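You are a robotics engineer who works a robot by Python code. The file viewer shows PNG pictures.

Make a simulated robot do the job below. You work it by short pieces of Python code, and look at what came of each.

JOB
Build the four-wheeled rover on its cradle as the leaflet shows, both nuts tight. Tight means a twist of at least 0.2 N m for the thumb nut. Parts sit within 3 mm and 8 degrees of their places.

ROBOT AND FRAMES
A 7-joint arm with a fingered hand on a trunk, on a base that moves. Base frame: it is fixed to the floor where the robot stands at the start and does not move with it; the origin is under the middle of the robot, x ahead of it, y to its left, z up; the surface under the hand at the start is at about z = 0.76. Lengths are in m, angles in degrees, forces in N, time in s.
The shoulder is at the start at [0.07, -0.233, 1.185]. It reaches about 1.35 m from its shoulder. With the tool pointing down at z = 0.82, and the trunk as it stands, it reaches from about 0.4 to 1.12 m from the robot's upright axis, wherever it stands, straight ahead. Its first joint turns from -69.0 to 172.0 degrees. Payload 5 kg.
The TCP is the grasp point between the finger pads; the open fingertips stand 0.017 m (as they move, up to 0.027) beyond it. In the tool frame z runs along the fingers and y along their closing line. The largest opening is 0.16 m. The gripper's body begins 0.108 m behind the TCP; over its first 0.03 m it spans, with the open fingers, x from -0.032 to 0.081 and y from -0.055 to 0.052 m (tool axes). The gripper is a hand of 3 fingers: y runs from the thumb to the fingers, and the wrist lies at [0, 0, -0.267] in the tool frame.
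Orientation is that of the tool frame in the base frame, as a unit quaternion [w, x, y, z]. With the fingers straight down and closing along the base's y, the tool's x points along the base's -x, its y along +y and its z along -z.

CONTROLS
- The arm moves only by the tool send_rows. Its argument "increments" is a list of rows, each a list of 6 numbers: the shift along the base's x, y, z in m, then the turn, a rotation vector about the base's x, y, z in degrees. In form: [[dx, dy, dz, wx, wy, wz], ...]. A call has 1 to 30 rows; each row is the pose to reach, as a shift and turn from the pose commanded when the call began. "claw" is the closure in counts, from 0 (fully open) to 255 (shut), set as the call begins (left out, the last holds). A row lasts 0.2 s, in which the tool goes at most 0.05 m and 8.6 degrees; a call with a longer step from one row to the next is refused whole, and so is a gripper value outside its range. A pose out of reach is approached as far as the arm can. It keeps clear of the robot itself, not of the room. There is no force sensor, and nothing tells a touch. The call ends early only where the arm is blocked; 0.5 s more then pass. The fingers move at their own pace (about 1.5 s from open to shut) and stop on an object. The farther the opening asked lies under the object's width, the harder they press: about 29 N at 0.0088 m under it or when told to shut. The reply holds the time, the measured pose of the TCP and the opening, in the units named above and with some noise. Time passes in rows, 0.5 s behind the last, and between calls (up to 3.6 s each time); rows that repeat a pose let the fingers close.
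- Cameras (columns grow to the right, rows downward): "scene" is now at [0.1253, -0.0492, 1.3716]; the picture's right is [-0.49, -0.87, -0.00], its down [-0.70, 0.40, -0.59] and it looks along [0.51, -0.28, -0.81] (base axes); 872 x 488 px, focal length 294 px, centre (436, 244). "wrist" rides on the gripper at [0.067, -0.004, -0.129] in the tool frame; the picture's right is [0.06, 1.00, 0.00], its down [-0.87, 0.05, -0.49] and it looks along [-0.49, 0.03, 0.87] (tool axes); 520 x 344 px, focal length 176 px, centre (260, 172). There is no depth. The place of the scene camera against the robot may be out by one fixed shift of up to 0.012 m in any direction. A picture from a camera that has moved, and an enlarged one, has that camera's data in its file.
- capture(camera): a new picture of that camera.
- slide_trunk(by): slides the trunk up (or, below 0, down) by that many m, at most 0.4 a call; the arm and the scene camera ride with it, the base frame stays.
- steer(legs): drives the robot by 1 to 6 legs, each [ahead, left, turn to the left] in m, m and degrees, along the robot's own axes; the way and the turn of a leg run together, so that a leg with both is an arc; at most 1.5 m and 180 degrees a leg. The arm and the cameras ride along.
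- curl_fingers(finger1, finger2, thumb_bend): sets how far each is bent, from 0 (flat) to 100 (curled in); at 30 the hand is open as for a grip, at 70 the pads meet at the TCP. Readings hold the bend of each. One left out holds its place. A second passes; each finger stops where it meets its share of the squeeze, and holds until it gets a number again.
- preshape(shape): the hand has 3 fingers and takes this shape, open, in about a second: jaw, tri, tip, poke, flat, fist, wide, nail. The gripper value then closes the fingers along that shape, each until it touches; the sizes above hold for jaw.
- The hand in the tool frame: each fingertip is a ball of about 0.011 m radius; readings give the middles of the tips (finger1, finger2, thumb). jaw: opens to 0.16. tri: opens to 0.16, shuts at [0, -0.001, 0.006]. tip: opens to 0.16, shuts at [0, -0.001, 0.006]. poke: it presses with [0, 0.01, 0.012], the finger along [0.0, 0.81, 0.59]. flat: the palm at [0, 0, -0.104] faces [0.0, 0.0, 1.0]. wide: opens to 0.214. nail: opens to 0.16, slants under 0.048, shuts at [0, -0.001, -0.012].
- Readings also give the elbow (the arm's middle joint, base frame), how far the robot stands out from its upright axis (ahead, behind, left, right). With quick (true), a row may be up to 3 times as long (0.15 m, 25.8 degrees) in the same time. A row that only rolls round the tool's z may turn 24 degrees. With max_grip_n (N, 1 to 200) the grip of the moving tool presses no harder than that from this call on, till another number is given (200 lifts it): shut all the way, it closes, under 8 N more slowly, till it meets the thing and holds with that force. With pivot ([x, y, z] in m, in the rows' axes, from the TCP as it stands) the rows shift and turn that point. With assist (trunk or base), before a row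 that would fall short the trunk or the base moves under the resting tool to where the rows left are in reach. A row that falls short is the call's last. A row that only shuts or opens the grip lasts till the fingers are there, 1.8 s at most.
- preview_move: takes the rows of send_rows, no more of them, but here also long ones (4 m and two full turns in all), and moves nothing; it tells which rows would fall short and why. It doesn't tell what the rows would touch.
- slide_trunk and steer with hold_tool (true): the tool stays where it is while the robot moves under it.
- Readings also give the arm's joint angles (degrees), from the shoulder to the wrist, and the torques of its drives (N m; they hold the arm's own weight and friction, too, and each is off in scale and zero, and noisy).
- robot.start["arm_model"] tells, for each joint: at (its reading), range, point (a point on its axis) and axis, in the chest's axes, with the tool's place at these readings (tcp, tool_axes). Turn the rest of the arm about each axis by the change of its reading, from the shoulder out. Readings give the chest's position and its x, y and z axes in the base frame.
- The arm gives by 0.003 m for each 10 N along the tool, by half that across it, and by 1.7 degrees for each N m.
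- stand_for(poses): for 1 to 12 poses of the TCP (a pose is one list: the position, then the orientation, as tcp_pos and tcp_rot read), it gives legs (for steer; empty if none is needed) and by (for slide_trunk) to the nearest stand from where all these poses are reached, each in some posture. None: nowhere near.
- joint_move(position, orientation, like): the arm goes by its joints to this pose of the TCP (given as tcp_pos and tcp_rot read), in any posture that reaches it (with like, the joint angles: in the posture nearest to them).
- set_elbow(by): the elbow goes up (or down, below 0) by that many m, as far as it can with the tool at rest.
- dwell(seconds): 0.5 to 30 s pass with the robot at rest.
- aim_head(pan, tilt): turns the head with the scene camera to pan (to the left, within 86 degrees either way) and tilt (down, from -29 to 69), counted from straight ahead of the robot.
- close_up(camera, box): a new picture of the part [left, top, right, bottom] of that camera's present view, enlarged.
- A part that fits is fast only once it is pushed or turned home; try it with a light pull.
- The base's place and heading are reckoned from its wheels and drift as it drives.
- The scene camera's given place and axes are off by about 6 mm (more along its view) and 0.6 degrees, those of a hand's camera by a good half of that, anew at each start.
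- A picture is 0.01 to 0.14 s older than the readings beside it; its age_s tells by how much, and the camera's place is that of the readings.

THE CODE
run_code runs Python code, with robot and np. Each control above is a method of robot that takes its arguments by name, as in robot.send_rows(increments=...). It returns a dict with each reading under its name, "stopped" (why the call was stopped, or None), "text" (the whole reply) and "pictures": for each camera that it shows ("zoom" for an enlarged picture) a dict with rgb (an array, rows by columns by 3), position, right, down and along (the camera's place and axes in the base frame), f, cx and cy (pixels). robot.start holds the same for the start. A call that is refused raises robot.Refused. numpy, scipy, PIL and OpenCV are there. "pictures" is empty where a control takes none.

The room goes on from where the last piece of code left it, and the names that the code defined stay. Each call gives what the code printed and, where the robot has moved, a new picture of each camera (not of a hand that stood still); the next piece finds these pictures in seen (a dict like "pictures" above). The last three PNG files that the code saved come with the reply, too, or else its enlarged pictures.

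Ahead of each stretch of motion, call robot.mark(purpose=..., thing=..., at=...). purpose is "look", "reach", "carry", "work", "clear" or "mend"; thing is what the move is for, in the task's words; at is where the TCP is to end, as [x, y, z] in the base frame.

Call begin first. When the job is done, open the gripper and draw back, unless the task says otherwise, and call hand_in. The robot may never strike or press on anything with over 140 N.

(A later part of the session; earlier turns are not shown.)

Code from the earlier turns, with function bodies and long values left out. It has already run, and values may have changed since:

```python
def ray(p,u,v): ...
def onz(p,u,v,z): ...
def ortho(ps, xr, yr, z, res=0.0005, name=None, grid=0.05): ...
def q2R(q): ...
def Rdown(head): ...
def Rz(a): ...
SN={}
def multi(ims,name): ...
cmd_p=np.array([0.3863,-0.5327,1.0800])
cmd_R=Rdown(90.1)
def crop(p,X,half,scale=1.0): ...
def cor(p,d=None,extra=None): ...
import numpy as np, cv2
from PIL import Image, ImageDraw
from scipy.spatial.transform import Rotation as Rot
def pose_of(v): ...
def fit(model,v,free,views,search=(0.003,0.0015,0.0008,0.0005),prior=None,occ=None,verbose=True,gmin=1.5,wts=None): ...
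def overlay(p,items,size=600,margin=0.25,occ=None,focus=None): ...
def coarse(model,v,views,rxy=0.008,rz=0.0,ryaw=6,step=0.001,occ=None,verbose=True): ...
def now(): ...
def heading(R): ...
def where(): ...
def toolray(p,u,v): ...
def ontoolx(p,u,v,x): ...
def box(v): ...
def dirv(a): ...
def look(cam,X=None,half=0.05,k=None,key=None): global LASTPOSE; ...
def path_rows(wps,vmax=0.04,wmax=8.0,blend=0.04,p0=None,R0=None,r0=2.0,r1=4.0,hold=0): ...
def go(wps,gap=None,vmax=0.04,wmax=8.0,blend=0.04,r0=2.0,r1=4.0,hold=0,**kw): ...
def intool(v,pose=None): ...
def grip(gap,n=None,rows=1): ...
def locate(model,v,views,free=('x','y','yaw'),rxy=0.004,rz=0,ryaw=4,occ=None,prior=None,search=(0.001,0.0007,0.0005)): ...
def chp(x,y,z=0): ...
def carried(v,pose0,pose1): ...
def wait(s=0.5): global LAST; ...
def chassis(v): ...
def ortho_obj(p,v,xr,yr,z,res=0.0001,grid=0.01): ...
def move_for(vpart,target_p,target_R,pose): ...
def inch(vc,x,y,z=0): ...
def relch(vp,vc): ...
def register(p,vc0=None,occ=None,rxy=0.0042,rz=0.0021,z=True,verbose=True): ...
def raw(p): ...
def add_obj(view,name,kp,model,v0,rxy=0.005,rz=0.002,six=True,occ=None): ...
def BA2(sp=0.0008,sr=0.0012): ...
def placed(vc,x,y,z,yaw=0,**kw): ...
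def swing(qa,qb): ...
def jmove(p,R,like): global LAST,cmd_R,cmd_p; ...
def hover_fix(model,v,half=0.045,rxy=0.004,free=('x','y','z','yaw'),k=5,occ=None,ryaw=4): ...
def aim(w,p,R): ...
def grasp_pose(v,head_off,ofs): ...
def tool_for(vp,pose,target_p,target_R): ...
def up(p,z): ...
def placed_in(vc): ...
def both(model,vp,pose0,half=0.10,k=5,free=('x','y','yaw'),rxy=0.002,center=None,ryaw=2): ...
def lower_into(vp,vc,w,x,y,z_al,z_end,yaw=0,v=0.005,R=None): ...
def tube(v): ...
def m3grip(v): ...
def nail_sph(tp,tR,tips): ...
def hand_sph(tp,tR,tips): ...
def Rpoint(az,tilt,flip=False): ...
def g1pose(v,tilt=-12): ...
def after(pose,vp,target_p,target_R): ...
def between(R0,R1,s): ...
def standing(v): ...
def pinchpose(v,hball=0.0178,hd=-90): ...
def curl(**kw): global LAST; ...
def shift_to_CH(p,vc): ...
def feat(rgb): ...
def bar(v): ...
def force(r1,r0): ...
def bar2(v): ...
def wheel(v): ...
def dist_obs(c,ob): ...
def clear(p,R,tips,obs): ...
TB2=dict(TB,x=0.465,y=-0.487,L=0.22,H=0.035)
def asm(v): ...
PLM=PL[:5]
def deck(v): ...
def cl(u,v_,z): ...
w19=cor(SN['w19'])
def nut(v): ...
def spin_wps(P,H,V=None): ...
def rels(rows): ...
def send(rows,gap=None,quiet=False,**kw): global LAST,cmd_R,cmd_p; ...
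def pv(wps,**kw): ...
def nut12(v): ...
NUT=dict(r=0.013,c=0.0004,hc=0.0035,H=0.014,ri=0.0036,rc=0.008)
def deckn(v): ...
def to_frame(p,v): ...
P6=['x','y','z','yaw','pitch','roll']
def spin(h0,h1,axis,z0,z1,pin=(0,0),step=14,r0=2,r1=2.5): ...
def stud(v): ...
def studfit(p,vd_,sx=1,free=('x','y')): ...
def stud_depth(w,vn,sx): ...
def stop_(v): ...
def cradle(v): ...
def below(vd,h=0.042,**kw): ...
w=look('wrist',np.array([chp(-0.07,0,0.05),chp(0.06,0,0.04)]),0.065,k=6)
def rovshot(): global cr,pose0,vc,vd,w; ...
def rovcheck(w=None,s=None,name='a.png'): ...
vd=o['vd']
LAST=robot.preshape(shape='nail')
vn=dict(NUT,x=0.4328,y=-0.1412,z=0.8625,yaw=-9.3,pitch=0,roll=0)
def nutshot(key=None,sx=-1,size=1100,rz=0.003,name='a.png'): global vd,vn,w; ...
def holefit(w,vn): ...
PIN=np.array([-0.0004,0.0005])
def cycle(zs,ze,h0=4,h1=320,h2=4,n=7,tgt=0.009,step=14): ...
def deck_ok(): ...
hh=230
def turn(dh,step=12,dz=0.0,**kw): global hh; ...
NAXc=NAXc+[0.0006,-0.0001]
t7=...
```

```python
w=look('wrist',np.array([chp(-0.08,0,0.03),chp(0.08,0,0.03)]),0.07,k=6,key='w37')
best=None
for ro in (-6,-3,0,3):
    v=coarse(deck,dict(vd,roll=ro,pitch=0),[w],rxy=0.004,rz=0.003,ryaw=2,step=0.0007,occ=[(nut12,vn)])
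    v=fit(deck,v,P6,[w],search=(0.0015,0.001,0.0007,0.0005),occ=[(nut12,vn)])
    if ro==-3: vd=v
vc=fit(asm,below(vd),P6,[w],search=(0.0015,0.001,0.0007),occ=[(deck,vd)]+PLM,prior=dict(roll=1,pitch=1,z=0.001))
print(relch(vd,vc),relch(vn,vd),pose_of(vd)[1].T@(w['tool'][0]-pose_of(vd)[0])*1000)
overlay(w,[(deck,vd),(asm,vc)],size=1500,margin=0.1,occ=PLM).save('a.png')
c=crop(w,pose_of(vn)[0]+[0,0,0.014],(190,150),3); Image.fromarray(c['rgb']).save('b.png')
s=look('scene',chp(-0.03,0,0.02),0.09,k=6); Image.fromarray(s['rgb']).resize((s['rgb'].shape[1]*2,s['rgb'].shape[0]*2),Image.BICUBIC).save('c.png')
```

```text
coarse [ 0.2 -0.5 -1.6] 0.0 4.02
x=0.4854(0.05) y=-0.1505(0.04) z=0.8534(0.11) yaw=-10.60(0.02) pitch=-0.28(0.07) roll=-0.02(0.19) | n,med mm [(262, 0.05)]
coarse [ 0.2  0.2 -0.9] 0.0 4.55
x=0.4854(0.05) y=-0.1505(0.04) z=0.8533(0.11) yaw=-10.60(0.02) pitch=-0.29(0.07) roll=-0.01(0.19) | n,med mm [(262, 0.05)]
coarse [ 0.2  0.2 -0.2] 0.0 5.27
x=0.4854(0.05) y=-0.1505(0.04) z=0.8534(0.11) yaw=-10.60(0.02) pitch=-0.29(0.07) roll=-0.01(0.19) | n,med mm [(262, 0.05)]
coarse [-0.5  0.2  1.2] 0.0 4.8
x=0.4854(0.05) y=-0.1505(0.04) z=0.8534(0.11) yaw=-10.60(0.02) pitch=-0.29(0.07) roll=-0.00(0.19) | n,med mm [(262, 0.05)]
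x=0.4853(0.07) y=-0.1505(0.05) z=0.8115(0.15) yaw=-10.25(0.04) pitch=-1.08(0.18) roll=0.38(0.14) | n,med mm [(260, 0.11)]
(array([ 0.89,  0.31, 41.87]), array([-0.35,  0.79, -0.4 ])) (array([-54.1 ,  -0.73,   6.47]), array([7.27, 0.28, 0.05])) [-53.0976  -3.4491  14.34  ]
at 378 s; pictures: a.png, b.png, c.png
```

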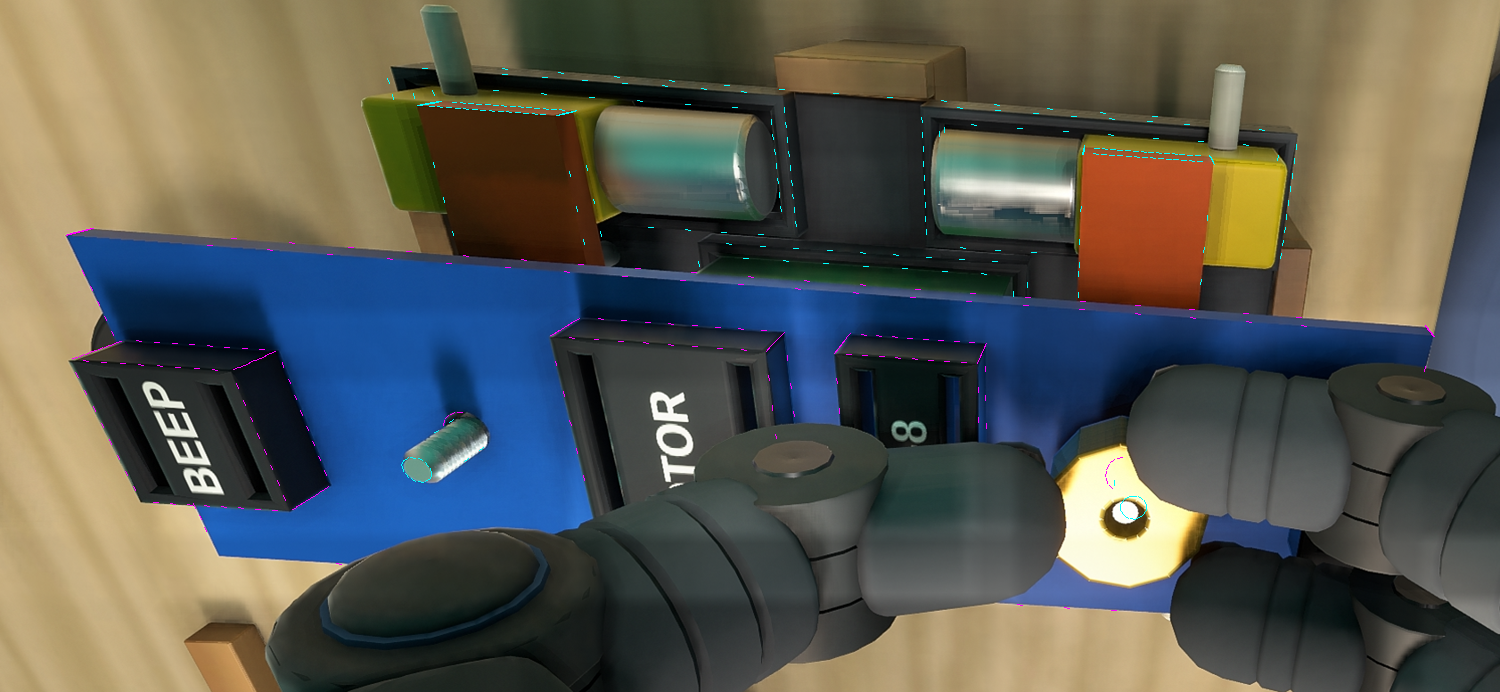

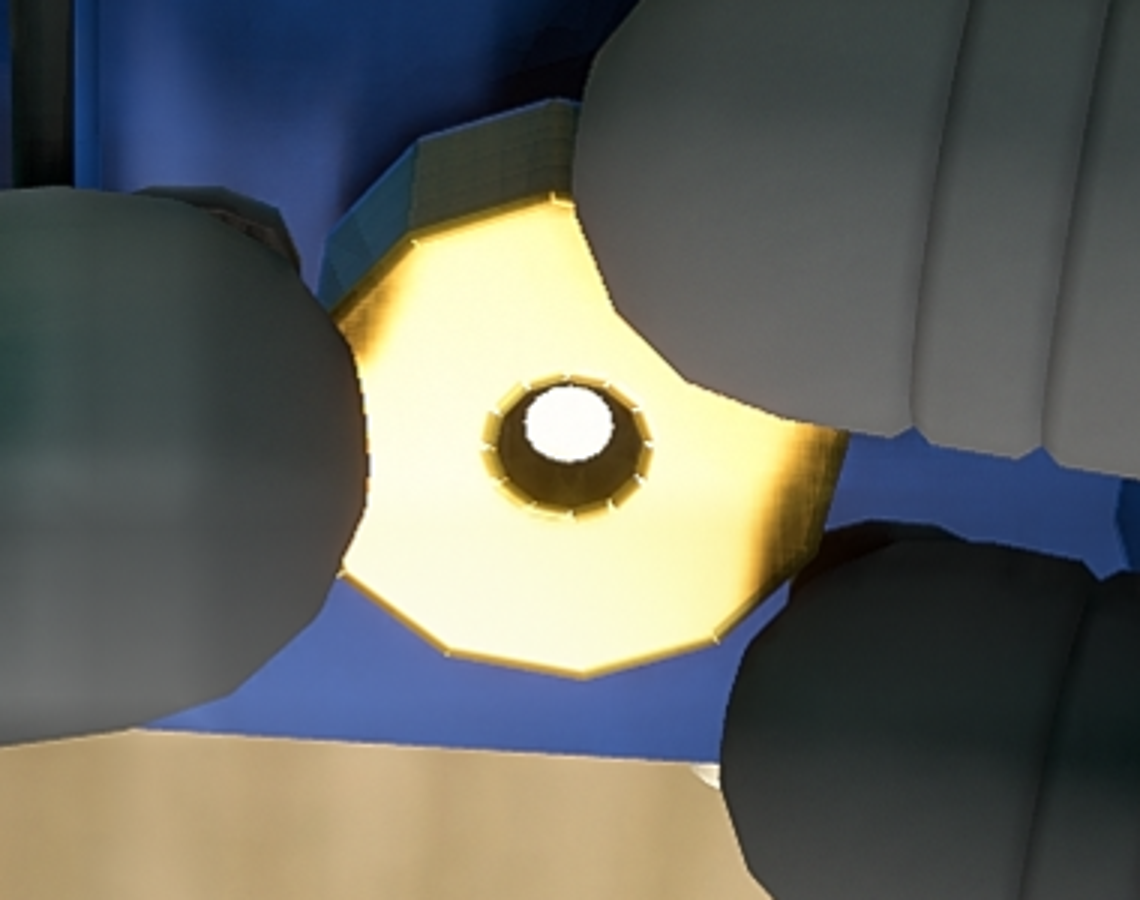

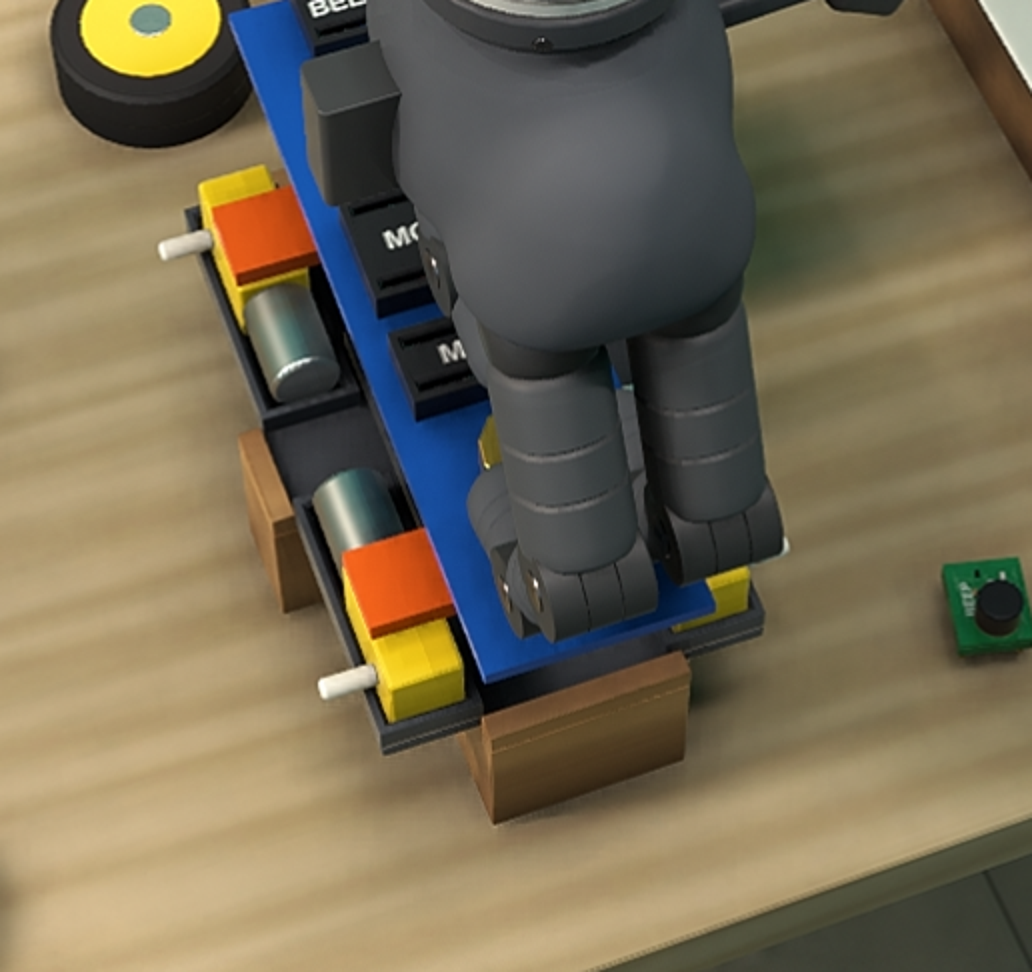

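```python
s=look('scene',np.array([[0.63,-0.5,0.78]]),0.16,k=6,key='s38')
im1=ortho(s,(0.5,0.8),(-0.68,-0.35),0.762,0.0005,grid=0.02)
im2=ortho(w19,(0.5,0.8),(-0.68,-0.35),0.762,0.0005,grid=0.02)
multi([im1,im2],'a.png')
Image.fromarray(s['rgb']).resize((s['rgb'].shape[1]*2,s['rgb'].shape[0]*2),Image.BICUBIC).save('b.png')
```

```text
at 378 s; pictures: a.png, b.png
```

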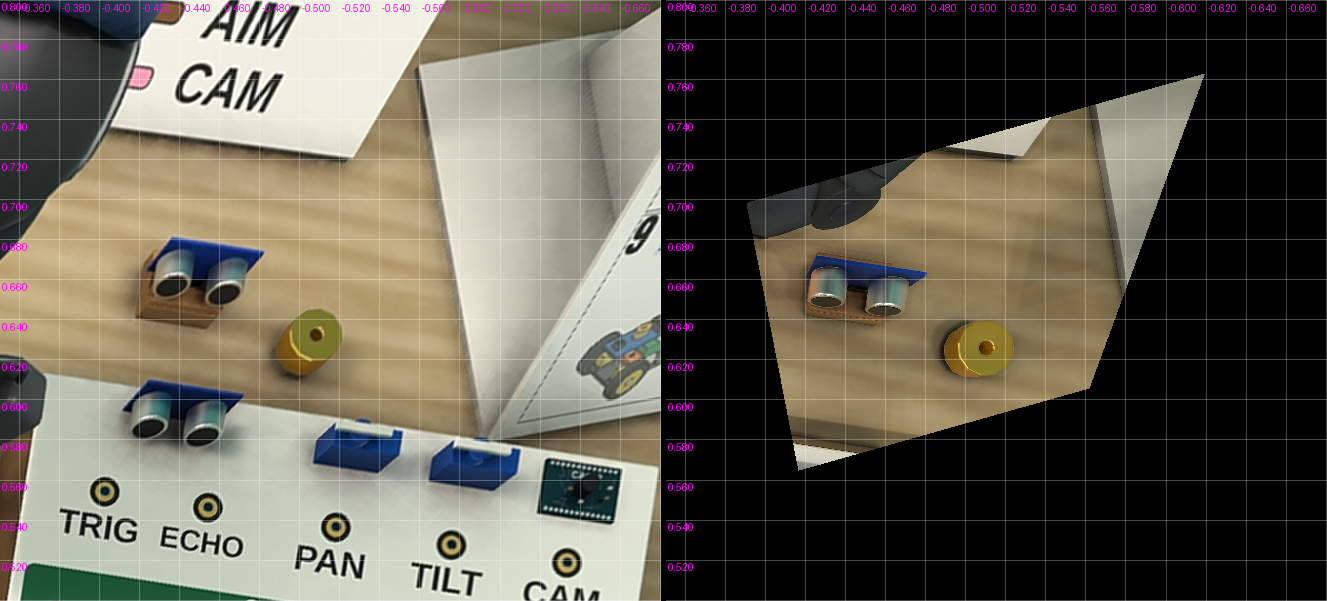

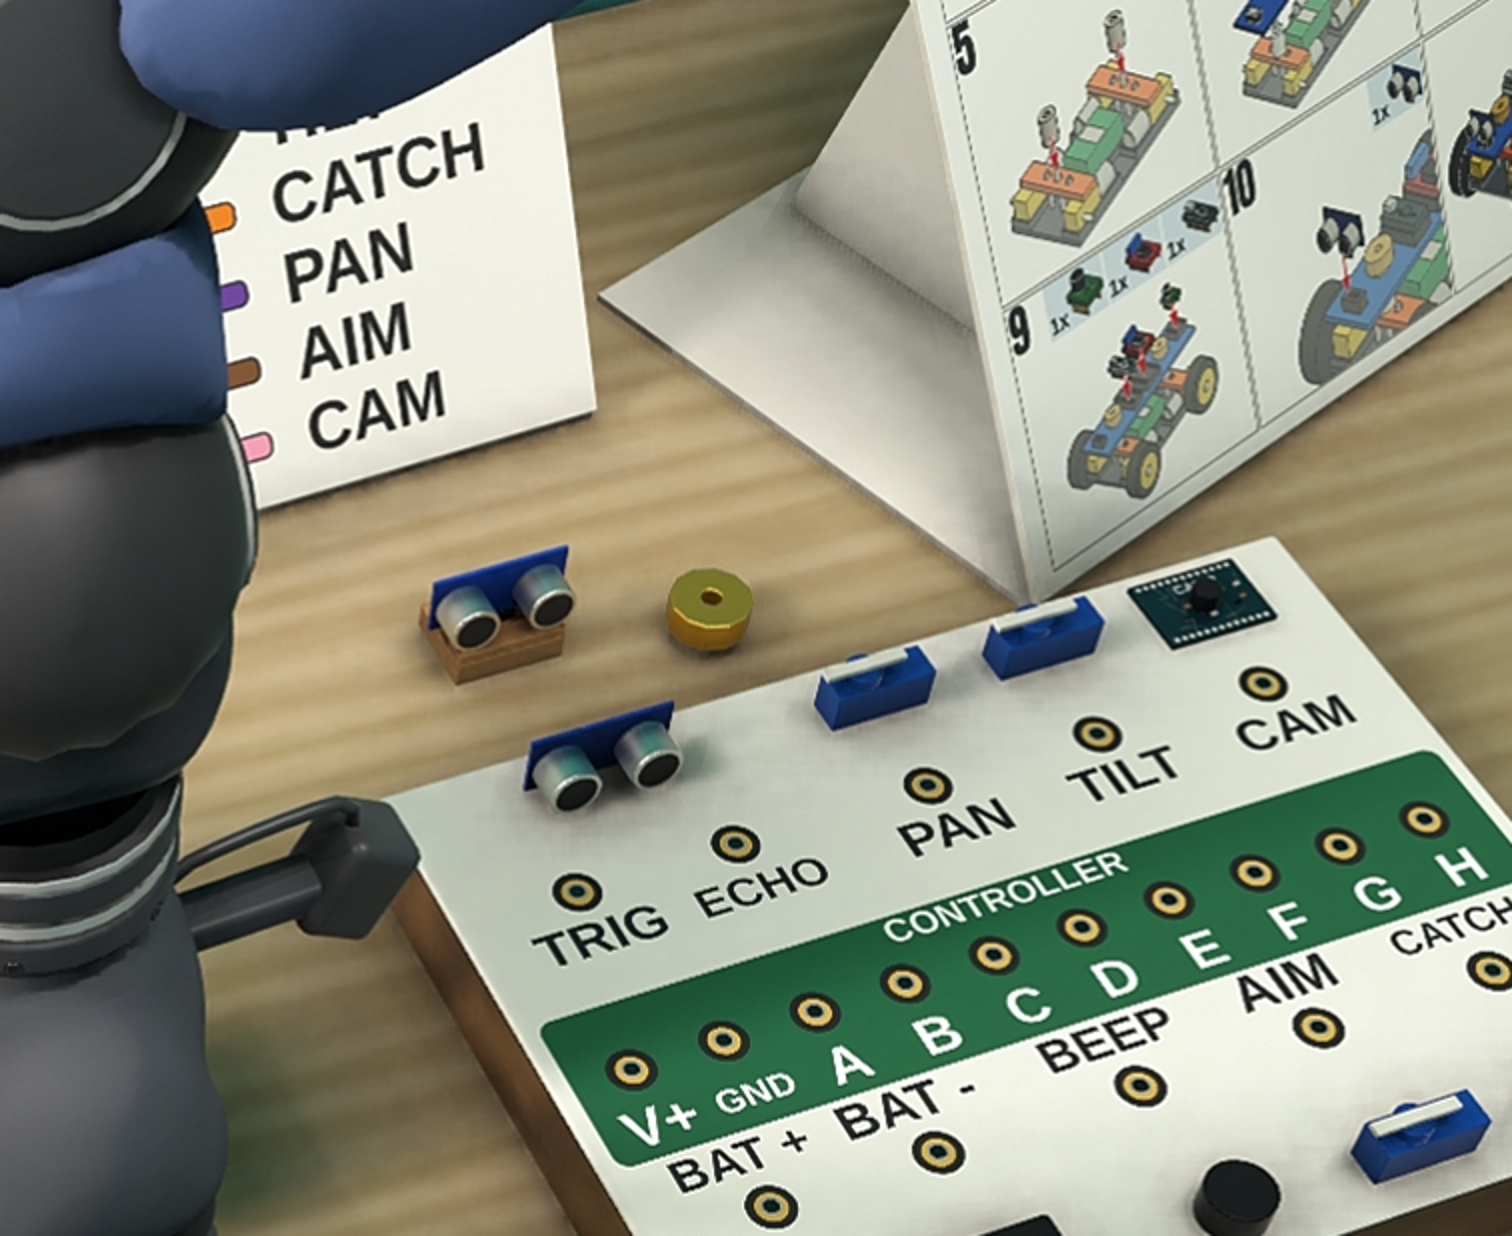

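```python
def B(x,y,z,L,W,H,yaw=0,pitch=0): return ('box',dict(x=x,y=y,z=z,L=L,W=W,H=H,yaw=yaw,pitch=pitch,roll=0))
s38=cor(SN['s38']); s26=cor(SN['s26'])
# leaflet's left edge: bottom corner on the table, top corner by triangulation on the sheet's side plane
pb=onz(s38,1030/2,600/2,0.761); pe=onz(s38,600/2,297/2,0.761); print(pb,pe)
o_,d_=ray(s26,70/2,573/2) if isinstance(ray(s26,70/2,573/2),tuple) else (s26['position'],ray(s26,70/2,573/2))
n_=np.cross(pe-pb,[0,0,1]); t_=(pb-o_)@n_/(d_@n_); pt_=o_+t_*d_; print('top corner',pt_)
lean=np.degrees(np.arctan2(np.linalg.norm((pt_-pb)[:2]),pt_[2]-pb[2])); yw=np.degrees(np.arctan2(*(pe-pb)[1::-1])); print(lean,yw)
cb=pb+Rz(yw)@np.array([0,-0.18,0])
LEAF=B(cb[0],cb[1],0.761,0.006,0.36,0.28,yw,lean)
SIGN=B(0.748,-0.32,0.761,0.006,0.42,0.3,-7.5,18)
SENS=B(0.649,-0.4385,0.761,0.024,0.047,0.034,-9)
OBS2=[('box',TB2),B(0.562,-0.418,0.796,0.02,0.048,0.024,-9),B(0.548,-0.497,0.796,0.016,0.04,0.02,-9),SENS,LEAF,SIGN]
def body_sph(p,R):
    out=[(p+R@np.array([x,y,z]),0.033) for x in (0,) for y in (-0.025,0,0.025) for z in (-0.135,-0.165)]
    out+=[(p+R@np.array([0,0,z]),0.042) for z in (-0.2,-0.235,-0.27)]+[(p+R@np.array([0.067,-0.004,-0.129]),0.019),(p+R@np.array([0.05,-0.004,-0.15]),0.015)]
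    return out
def clear2(p,R,tips,obs):
    sp=hand_sph(p,R,tips)+body_sph(p,R)
    return [round(1000*float(min(dist_obs(c,o)-rr for c,rr in sp))) for o in obs]
tipsN=[[0.015,0.026,-0.012],[-0.015,0.026,-0.012],[0,-0.028,-0.013]]
for h in range(0,360,15):
    R=Rdown(h); p=np.array([0.625,-0.4995,0.7665]); print(h,clear2(p,R,tipsN,OBS2))
```

```text
[ 0.5832 -0.5948  0.761 ] [ 0.7669 -0.5597  0.761 ]
top corner [ 0.7282 -0.5671  1.0231]
29.38239723629176 10.817130601301773
0 [-14, 39, -16, 7, 43, 23]
15 [-14, 54, -12, -4, 49, 23]
30 [-8, 59, 2, -15, 47, 29]
45 [1, 58, 20, -19, 34, 39]
60 [13, 51, 36, -17, 17, 52]
75 [24, 39, 49, -19, 2, 64]
90 [11, 20, 40, -19, -4, 74]
105 [-1, 4, 28, -10, 6, 72]
120 [-10, -9, 15, -1, 19, 59]
135 [-14, -2, -1, 7, 32, 43]
150 [-15, -10, -16, 15, 34, 29]
165 [-14, 6, -16, 23, 22, 22]
180 [-15, 24, -16, 22, 8, 22]
195 [-15, 39, -16, 12, 1, 27]
210 [-14, 51, -11, -1, 5, 36]
225 [-9, 60, 5, -13, 18, 49]
240 [1, 66, 21, -19, 4, 53]
255 [13, 54, 35, -19, -4, 50]
270 [25, 35, 47, -6, 0, 51]
285 [11, 17, 44, 5, -3, 56]
300 [-1, 1, 30, 14, 8, 46]
315 [-9, -11, 14, 23, 19, 31]
330 [-14, 2, -3, 24, 30, 23]
345 [-15, 20, -16, 16, 38, 23]
at 378 s; pictures: none, as the robot has not moved
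```

```python
def c38(u,v,z): return onz(s38,u/2,v/2,z)
print('board edge',c38(395,795,0.796),c38(1272,538,0.796))
print('onboard pcb bottom',c38(525,790,0.797),' top guess',[c38(672,702,z) for z in (0.815,0.82)],[c38(530,741,z) for z in (0.815,0.82)])
print('servo',c38(828,729,0.796),c38(930,700,0.796),[c38(920,646,z) for z in (0.808,0.812)])
print('sensor top',[c38(567,547,z) for z in (0.785,0.79,0.795)],[c38(435,583,z) for z in (0.785,0.79,0.795)],'transducer',c38(555,606,0.78),'holder',c38(457,684,0.761),c38(560,655,0.761))
TB2=dict(TB2,x=0.4585,y=-0.4855,L=0.221,W=0.30,yaw=-9)
def scan(obs,pos,tips,hs,tilts=(0,),zt=0.7685):
    res=[]
    for h in hs:
        for tx in tilts:
            for ty in (-8,0,8):
                R=Rdown(h)@Rot.from_euler('xy',[tx,ty],degrees=True).as_matrix(); p=np.array([pos[0],pos[1],zt])
                c=clear2(p,R,tips,obs); res.append((min(c),h,tx,ty,c))
    return sorted(res,reverse=True)
OBS2[0]=('box',TB2)
tipsN=[[0.015,0.0245,-0.012],[-0.015,0.0245,-0.012],[0,-0.027,-0.013]]
res=scan(OBS2,(0.625,-0.4995),tipsN,range(100,310,5),(-10,-5,0,5,10))
for r_ in res[:8]: print(r_)
for r_ in [x for x in res if x[1]<280][:12]: print(r_)
for r_ in [x for x in res if x[2]==0 and x[3]==0][:10]: print(r_)
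```

```text
board edge [ 0.5891 -0.3572  0.796 ] [ 0.5442 -0.6461  0.796 ]
onboard pcb bottom [ 0.5715 -0.3902  0.797 ]  top guess [array([ 0.5662, -0.4349,  0.815 ]), array([ 0.5627, -0.4315,  0.82  ])] [array([ 0.5739, -0.391 ,  0.815 ]), array([ 0.5704, -0.3879,  0.82  ])]
servo [ 0.548 -0.481  0.796] [ 0.5424 -0.514   0.796 ] [array([ 0.5532, -0.5157,  0.808 ]), array([ 0.5506, -0.5125,  0.812 ])]
sensor top [array([ 0.6559, -0.4654,  0.785 ]), array([ 0.652 , -0.4619,  0.79  ]), array([ 0.6481, -0.4584,  0.795 ])] [array([ 0.6632, -0.4214,  0.785 ]), array([ 0.6592, -0.4182,  0.79  ]), array([ 0.6553, -0.4151,  0.795 ])] transducer [ 0.6407 -0.4511  0.78  ] holder [ 0.6424 -0.4186  0.761 ] [ 0.6368 -0.4532  0.761 ]
(13, 305, 10, -8, [14, 15, 32, 13, 13, 30])
(11, 300, 5, -8, [14, 13, 35, 11, 14, 38])
(10, 300, 10, -8, [17, 19, 36, 10, 10, 36])
(9, 305, 5, -8, [10, 9, 31, 14, 18, 32])
(9, 295, -5, -8, [9, 9, 38, 9, 12, 46])
(8, 300, 0, -8, [9, 8, 34, 12, 15, 39])
(8, 295, 0, -8, [13, 13, 39, 8, 11, 45])
(7, 295, 5, -8, [17, 18, 39, 7, 10, 39])
(3, 205, -10, -8, [3, 50, 6, 6, 11, 20])
(3, 135, -10, 8, [3, 10, 10, 4, 21, 32])
(2, 210, -10, -8, [4, 52, 8, 2, 18, 23])
(2, 200, -10, -8, [2, 46, 4, 10, 4, 17])
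(2, 140, -10, 8, [2, 12, 7, 7, 25, 26])
(1, 165, -10, 8, [1, 5, 1, 19, 14, 11])
(1, 150, -10, 8, [1, 6, 2, 12, 22, 16])
(1, 145, -10, 8, [1, 9, 4, 9, 25, 20])
(1, 130, -5, 8, [1, 2, 12, 2, 29, 40])
(1, 130, -10, 8, [4, 9, 14, 1, 17, 38])
(1, 130, -10, 0, [1, 10, 7, 4, 6, 44])
(1, 125, -10, 0, [2, 8, 10, 1, 5, 51])
(5, 295, 0, 0, [9, 7, 35, 11, 5, 51])
(2, 300, 0, 0, [6, 2, 30, 14, 8, 47])
(1, 290, 0, 0, [13, 12, 39, 8, 1, 55])
(-2, 285, 0, 0, [17, 17, 43, 4, -2, 56])
(-2, 280, 0, 0, [22, 23, 47, 1, -2, 54])
(-2, 275, 0, 0, [26, 29, 49, -2, -1, 52])
(-3, 305, 0, 0, [2, -3, 25, 17, 12, 42])
(-4, 115, 0, 0, [0, -4, 19, -4, 15, 64])
(-6, 270, 0, 0, [31, 35, 46, -6, 1, 51])
(-6, 215, 0, 0, [-6, 53, -5, -5, 9, 41])
at 378 s; pictures: none, as the robot has not moved
```

```python
def quietpv(wps,**kw):
    rows=path_rows(wps,**kw); st=max(1,int(np.ceil(len(rows)/29))); rows=rows[::-1][::st][::-1]
    return robot.preview_move(increments=rels(rows))['text'].split('\n')[0][:230]
pN=np.array([0.625,-0.4995,0.7685])
for h in (285,290,295,300,-55,-60,-65):
    for ty in (0,-8):
        wps=spin_wps([cmd_p,up(cmd_p,0.905),[0.58,-0.42,0.90],up(pN,0.85)],[170,170,h-(10 if h>0 else -10),h])
        R=Rdown(h)@Rot.from_euler('y',ty,degrees=True).as_matrix()
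        print(h,ty,quietpv(wps+[(pN,R)]))
Image.new('RGB',(8,8)).save('a.png')
```

```text
285 0 every row is in reach
285 -8 every row is in reach
290 0 every row is in reach
290 -8 every row is in reach
295 0 would fall short: row 20, 21 (row 20: joint 3, 7 at its end (1 is at the shoulder); short by 0.012 m and 1.0 degrees; another posture of the arm reaches the last pose; with assist the robot looks for a place from which the rows ar
295 -8 every row is in reach
300 0 would fall short: row 20, 21, 22, 23, 24 (row 20: joint 3, 7 at its end (1 is at the shoulder); short by 0.036 m and 3.0 degrees; another posture of the arm reaches the last pose; with assist the robot looks for a place from which
300 -8 would fall short: row 20, 21, 22, 23, 24 (row 20: joint 3, 7 at its end (1 is at the shoulder); short by 0.036 m and 3.0 degrees; another posture of the arm reaches the last pose; with assist the robot looks for a place from which
-55 0 every row is in reach
-55 -8 every row is in reach
-60 0 every row is in reach
-60 -8 every row is in reach
-65 0 would fall short: row 16, 17 (row 16: joint 5, 7 at its end (1 is at the shoulder); short by 0.008 m and 4.0 degrees; another posture of the arm reaches the last pose; with assist the robot looks for a place from which the rows ar
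-65 -8 would fall short: row 16, 17 (row 16: joint 5, 7 at its end (1 is at the shoulder); short by 0.008 m and 4.0 degrees; another posture of the arm reaches the last pose; with assist the robot looks for a place from which the rows ar
at 378 s; pictures: scene, wrist, a.png
```

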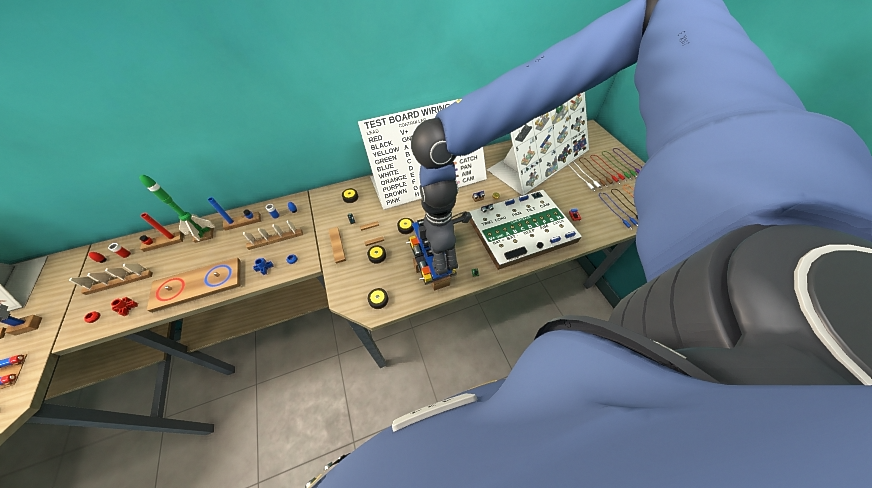

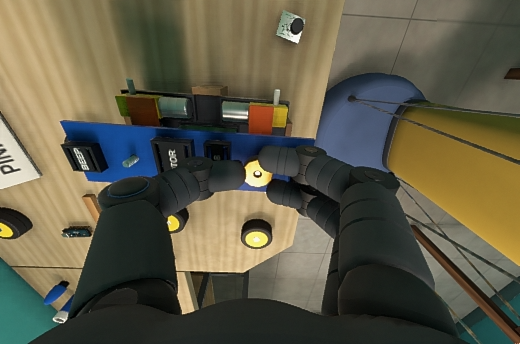

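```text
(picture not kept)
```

```python
for h,ty in ((290,-8),(290,-5),(292,-5),(292,-4),(291,-6)):
    R=Rdown(h)@Rot.from_euler('y',ty,degrees=True).as_matrix()
    print(h,ty,[clear2(pN-R[:,2]*dz,R,tipsN,OBS2) for dz in (0,0.03,0.06,0.1)])
RN=Rdown(291)@Rot.from_euler('y',-6,degrees=True).as_matrix()
wps=spin_wps([cmd_p,up(cmd_p,0.90),[0.56,-0.38,0.895]],[170,170,275],[0.015,None])+[(pN-RN[:,2]*0.085+[-0.005,0.01,0],RN),(pN-RN[:,2]*0.035,RN,0.02)]
rows=path_rows(wps,vmax=0.04,wmax=8,blend=0.02)
print(np.min([clear2(p,R,tipsN,OBS2) for p,R in rows],0),len(rows))
print(quietpv(wps+[(pN,RN)]))
Image.new('RGB',(8,8)).save('a.png')
```

```text
290 -8 [[17, 19, 43, 5, 6, 41], [32, 31, 47, 11, 0, 47], [56, 46, 59, 36, -2, 53], [90, 77, 85, 74, 3, 60]]
290 -5 [[16, 16, 41, 6, 4, 48], [31, 28, 45, 13, -2, 55], [54, 43, 55, 37, -2, 62], [87, 74, 81, 75, 3, 71]]
292 -5 [[14, 14, 40, 7, 6, 49], [29, 27, 43, 14, -2, 56], [53, 42, 54, 37, -2, 63], [87, 73, 80, 75, 5, 71]]
292 -4 [[14, 13, 39, 8, 5, 51], [29, 26, 42, 14, -2, 58], [52, 41, 53, 38, -3, 65], [86, 72, 79, 76, 4, 74]]
291 -6 [[16, 16, 41, 6, 5, 46], [31, 28, 45, 13, -1, 53], [54, 43, 56, 37, -2, 60], [88, 74, 82, 75, 4, 68]]
[34 31 46 16 -2 54] 25
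every row is in reach
at 378 s; pictures: scene, wrist, a.png
```

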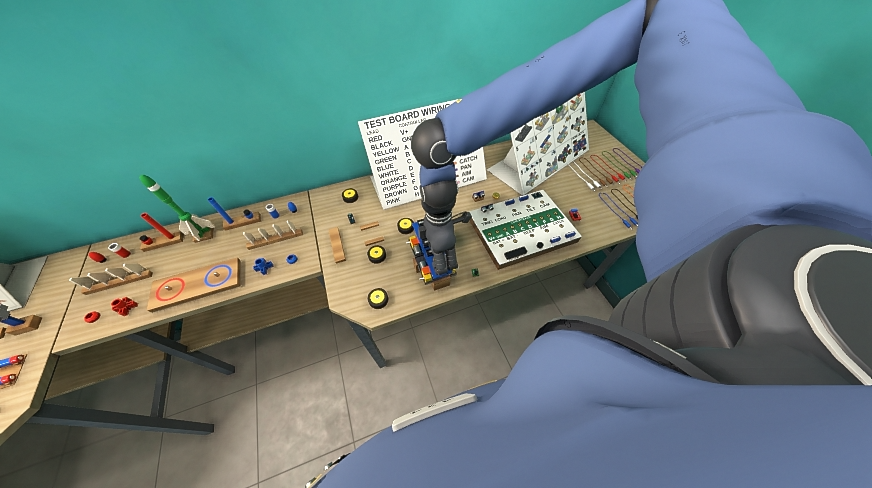

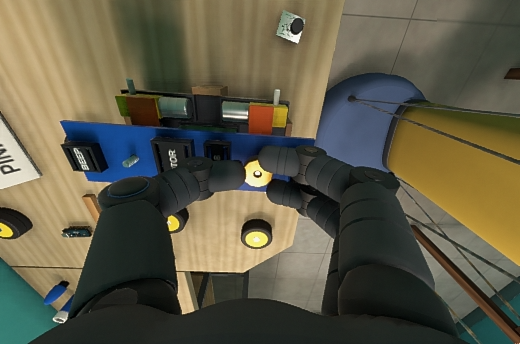

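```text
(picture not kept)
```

```python
for dz in (0.008,0.015,0.025,0.04,0.06,0.09):
    best=max(((min(clear2(pN+[dx,dy,dz],RN,tipsN,OBS2))-30*np.hypot(dx,dy),dx,dy) for dx in np.arange(-0.03,0.011,0.004) for dy in np.arange(0,0.031,0.004)))
    print(dz,np.round(best,3),clear2(pN+[best[1],best[2],dz],RN,tipsN,OBS2))
```

```text
0.008 [10.598 -0.006  0.012] [11, 11, 41, 11, 12, 56]
0.015 [11.374 -0.006  0.02 ] [13, 12, 45, 12, 19, 57]
0.025 [14.258 -0.006  0.024] [18, 15, 47, 15, 22, 60]
0.04 [21.158 -0.002  0.028] [31, 24, 51, 22, 25, 60]
0.06 [26.108 -0.01   0.028] [42, 29, 48, 40, 27, 74]
0.09 [35.769 -0.03   0.028] [64, 43, 54, 69, 37, 102]
at 378 s; pictures: none, as the robot has not moved
```

```python
NUT1_YAW=7.3
robot.mark(purpose='clear',thing='first thumb nut',at=[float(x) for x in up(cmd_p,0.90)])
r=send([(cmd_p+[0,0,0.0005],cmd_R.copy()),(cmd_p+[0,0,0.0015],cmd_R.copy())],0.030)
robot.mark(purpose='reach',thing='second thumb nut',at=[float(x) for x in pN])
wps=spin_wps([cmd_p,up(cmd_p,0.90),[0.555,-0.37,0.895]],[170,170,275],[0.015,None])+[(pN+[-0.02,0.035,0.085],RN),(pN+[-0.004,0.02,0.035],RN,0.02)]
rows=path_rows(wps,vmax=0.04,wmax=8,blend=0.02)
print(np.min([clear2(p,R,tipsN,OBS2) for p,R in rows],0),len(rows))
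r=send(rows)
N2=dict(NUT,x=0.625,y=-0.4995,z=0.7605,yaw=0,pitch=0,roll=0)
w=look('wrist',np.array([[0.625,-0.4995,0.77],[0.655,-0.44,0.775]]),0.035,k=6,key='w39')
v=coarse(nut12,N2,[dict(w,sph=[])],rxy=0.004,rz=0.001,ryaw=14,step=0.0007); vn2=fit(nut12,v,['x','y','z','yaw'],[dict(w,sph=[])],search=(0.0007,0.0005,0.0003),prior=dict(z=0.0007))
Image.fromarray(w['rgb']).save('a.png'); overlay(dict(w,sph=[]),[(nut12,vn2)],size=500).save('b.png')
s=look('scene',np.array([[0.63,-0.5,0.82]]),0.12,k=6); Image.fromarray(s['rgb']).resize((s['rgb'].shape[1]*2,s['rgb'].shape[0]*2),Image.BICUBIC).save('c.png')
```

```text
t 379.2 tcp [0.4323, -0.1436, 0.8695] err mm [-1.1 -0.8  0.1] deg [0.09 0.07 0.18] gap 0.0308 [68.0, 67.0, 53.0] [[0.0147, 0.0248, -0.0117], [-0.0157, 0.0261, -0.0115], [-0.0005, -0.027, -0.0142]]
   q [94.9, 51.0, -119.4, 132.3, -68.5, -14.8, -2.4] tq [36.81, -1.55, 11.59, 6.84, 0.07, -0.34, -0.14] chest [-0.0756, 0.1136, 1.3767]
[27 21 46 18 17 61] 24
t 384.3 tcp [0.621, -0.4798, 0.8032] err mm [-0.  -0.3 -0.3] deg [ 0.22 -0.25 -0.12] gap 0.0306 [68.0, 67.0, 53.0] [[0.0147, 0.0248, -0.0117], [-0.0157, 0.0261, -0.0115], [-0.0005, -0.027, -0.0142]]
   q [95.6, 58.5, -128.2, 87.3, -62.5, 4.9, -172.3] tq [40.85, -3.61, 13.02, 1.51, -0.17, -0.31, -0.15] chest [-0.0724, 0.1113, 1.3886]
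coarse [-2.6 -0.5 -0.3] 14.0 3.58
x=0.6219(0.39) y=-0.5006(0.23) z=0.7589(0.83) yaw=13.96(1.97) | n,med mm [(48, 0.12)]
at 384 s; pictures: scene, wrist, a.png, b.png, c.png
```

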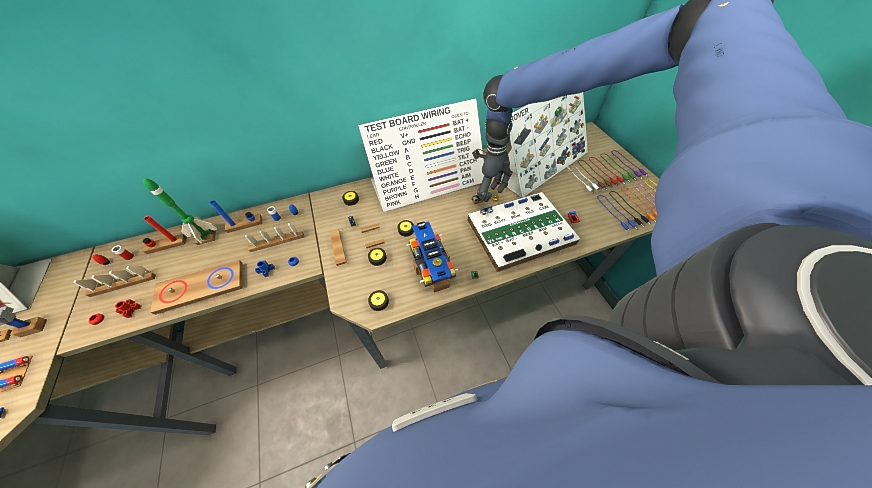

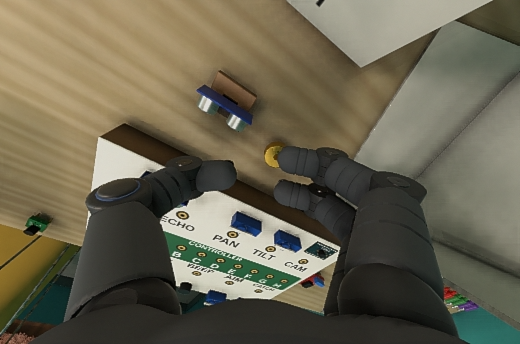

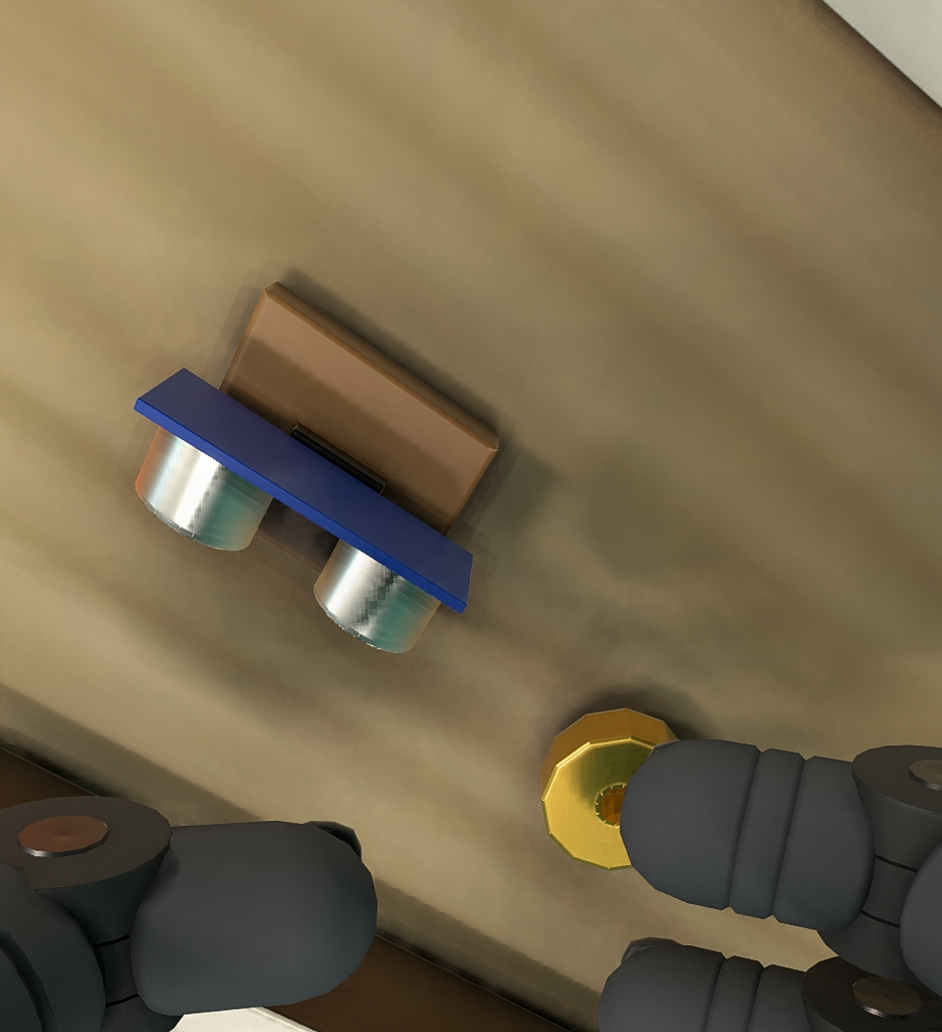

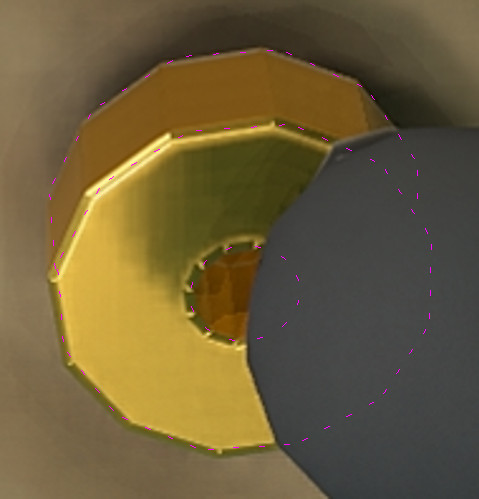

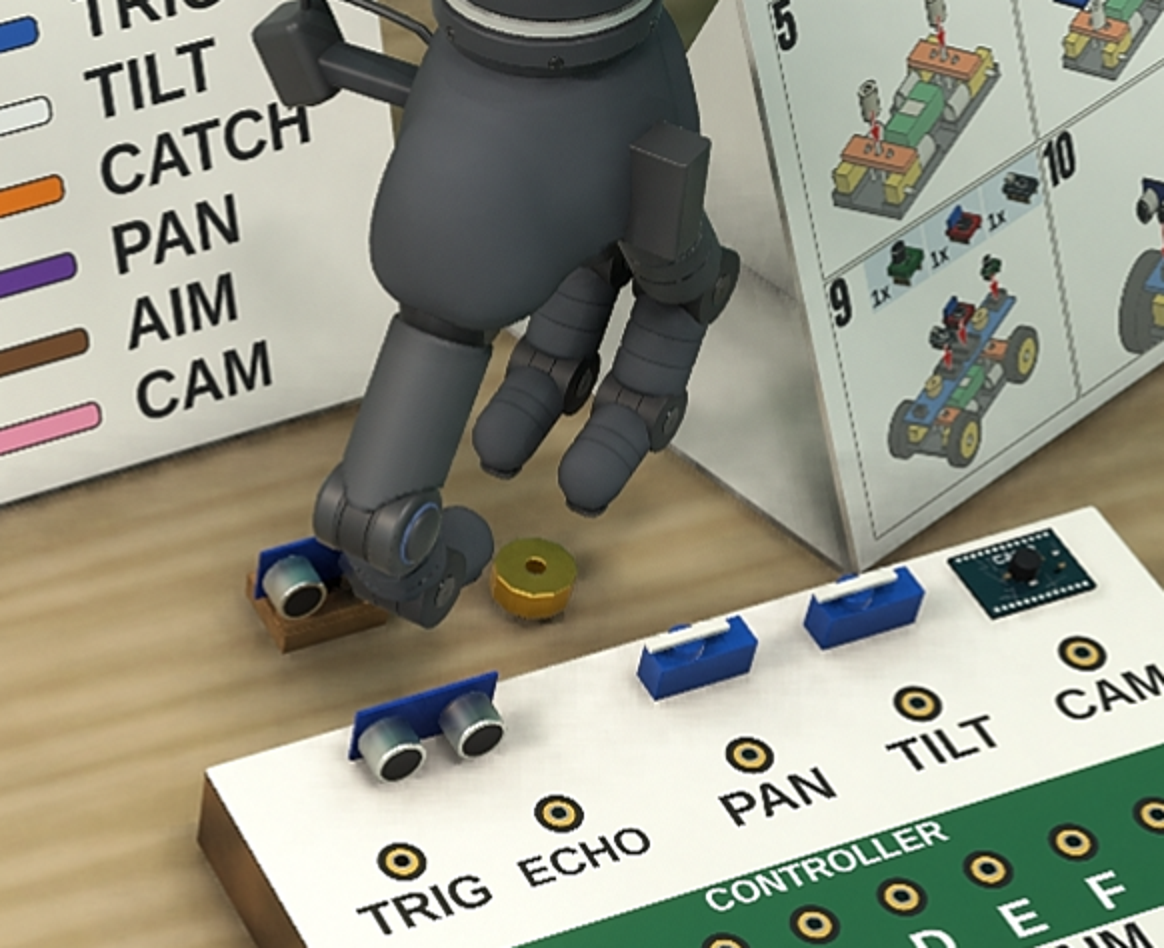

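```python
vn2=fit(nut12,dict(vn2,z=0.7600),['x','y','yaw'],[dict(w,sph=[])],search=(0.0005,0.0003))
p=pose_of(vn2)[0]+[0,0,0.0065]-RN@np.array([-0.0004,0.0008,0])
tp,tR=aim(w,p,RN); print(tp)
wps=[(tp+[-0.001,0.003,0.013],tR,0.012),(tp,tR,0.006)]
print(quietpv(wps)); r0_=LAST
r=go(wps,blend=0.004,r0=1,r1=2); print(force(r,r0_)); r0_=r
r=grip(0.008,8,rows=2); print(force(r,r0_))
w=look('wrist',pose_of(vn2)[0]+[0,0,0.01],0.03,k=6)
v=coarse(nut12,vn2,[w],rxy=0.003,rz=0.001,ryaw=14,step=0.0005); vn2=fit(nut12,v,['x','y','z','yaw'],[w],search=(0.0005,0.0003,0.0002),prior=dict(z=0.0005))
print(intool(vn2,w['tool'])[0]*1000)
overlay(w,[(nut12,vn2)],size=800,margin=0.8).save('a.png')
```

```text
x=0.6221(0.07) y=-0.5005(0.07) yaw=15.80(1.60) | n,med mm [(47, 0.08)]
[ 0.6231 -0.4992  0.7674]
every row is in reach
t 386.2 tcp [0.6237, -0.4978, 0.7667] err mm [ 0.6  1.4 -0.7] deg [-0.04 -0.13  0.19] gap 0.0306 [68.0, 67.0, 53.0] [[0.0147, 0.0248, -0.0117], [-0.0157, 0.0261, -0.0115], [-0.0005, -0.027, -0.0142]]
   q [97.4, 55.0, -137.8, 84.1, -54.9, 8.5, -172.0] tq [42.17, -4.9, 10.82, 0.35, -0.25, -0.23, -0.19] chest [-0.0725, 0.1127, 1.3859]
[-0.42  1.36  0.81 -0.29 -0.21  0.  ]
t 387.7 tcp [0.6238, -0.4978, 0.7668] err mm [ 0.7  1.4 -0.6] deg [-0.04 -0.13  0.19] gap 0.0157 [72.0, 72.0, 56.0] [[0.0149, 0.0165, -0.012], [-0.0152, 0.017, -0.0127], [-0.0009, -0.0196, -0.0135]]
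   q [97.4, 55.0, -137.8, 84.1, -55.0, 8.5, -172.0] tq [42.47, -3.52, 10.88, 0.21, -0.33, -0.4, -0.11] chest [-0.0724, 0.1128, 1.3859]
[ 0.21  0.56 -0.45 -0.    0.12  0.07]
coarse [-0.5  0.   0. ] 4.0 5.21
x=0.6217(0.25) y=-0.5003(0.11) z=0.7602(0.37) yaw=20.83(1.40) | n,med mm [(48, 0.08)]
[-0.6261  0.7772  8.0033]
at 388 s; pictures: scene, wrist, a.png
```

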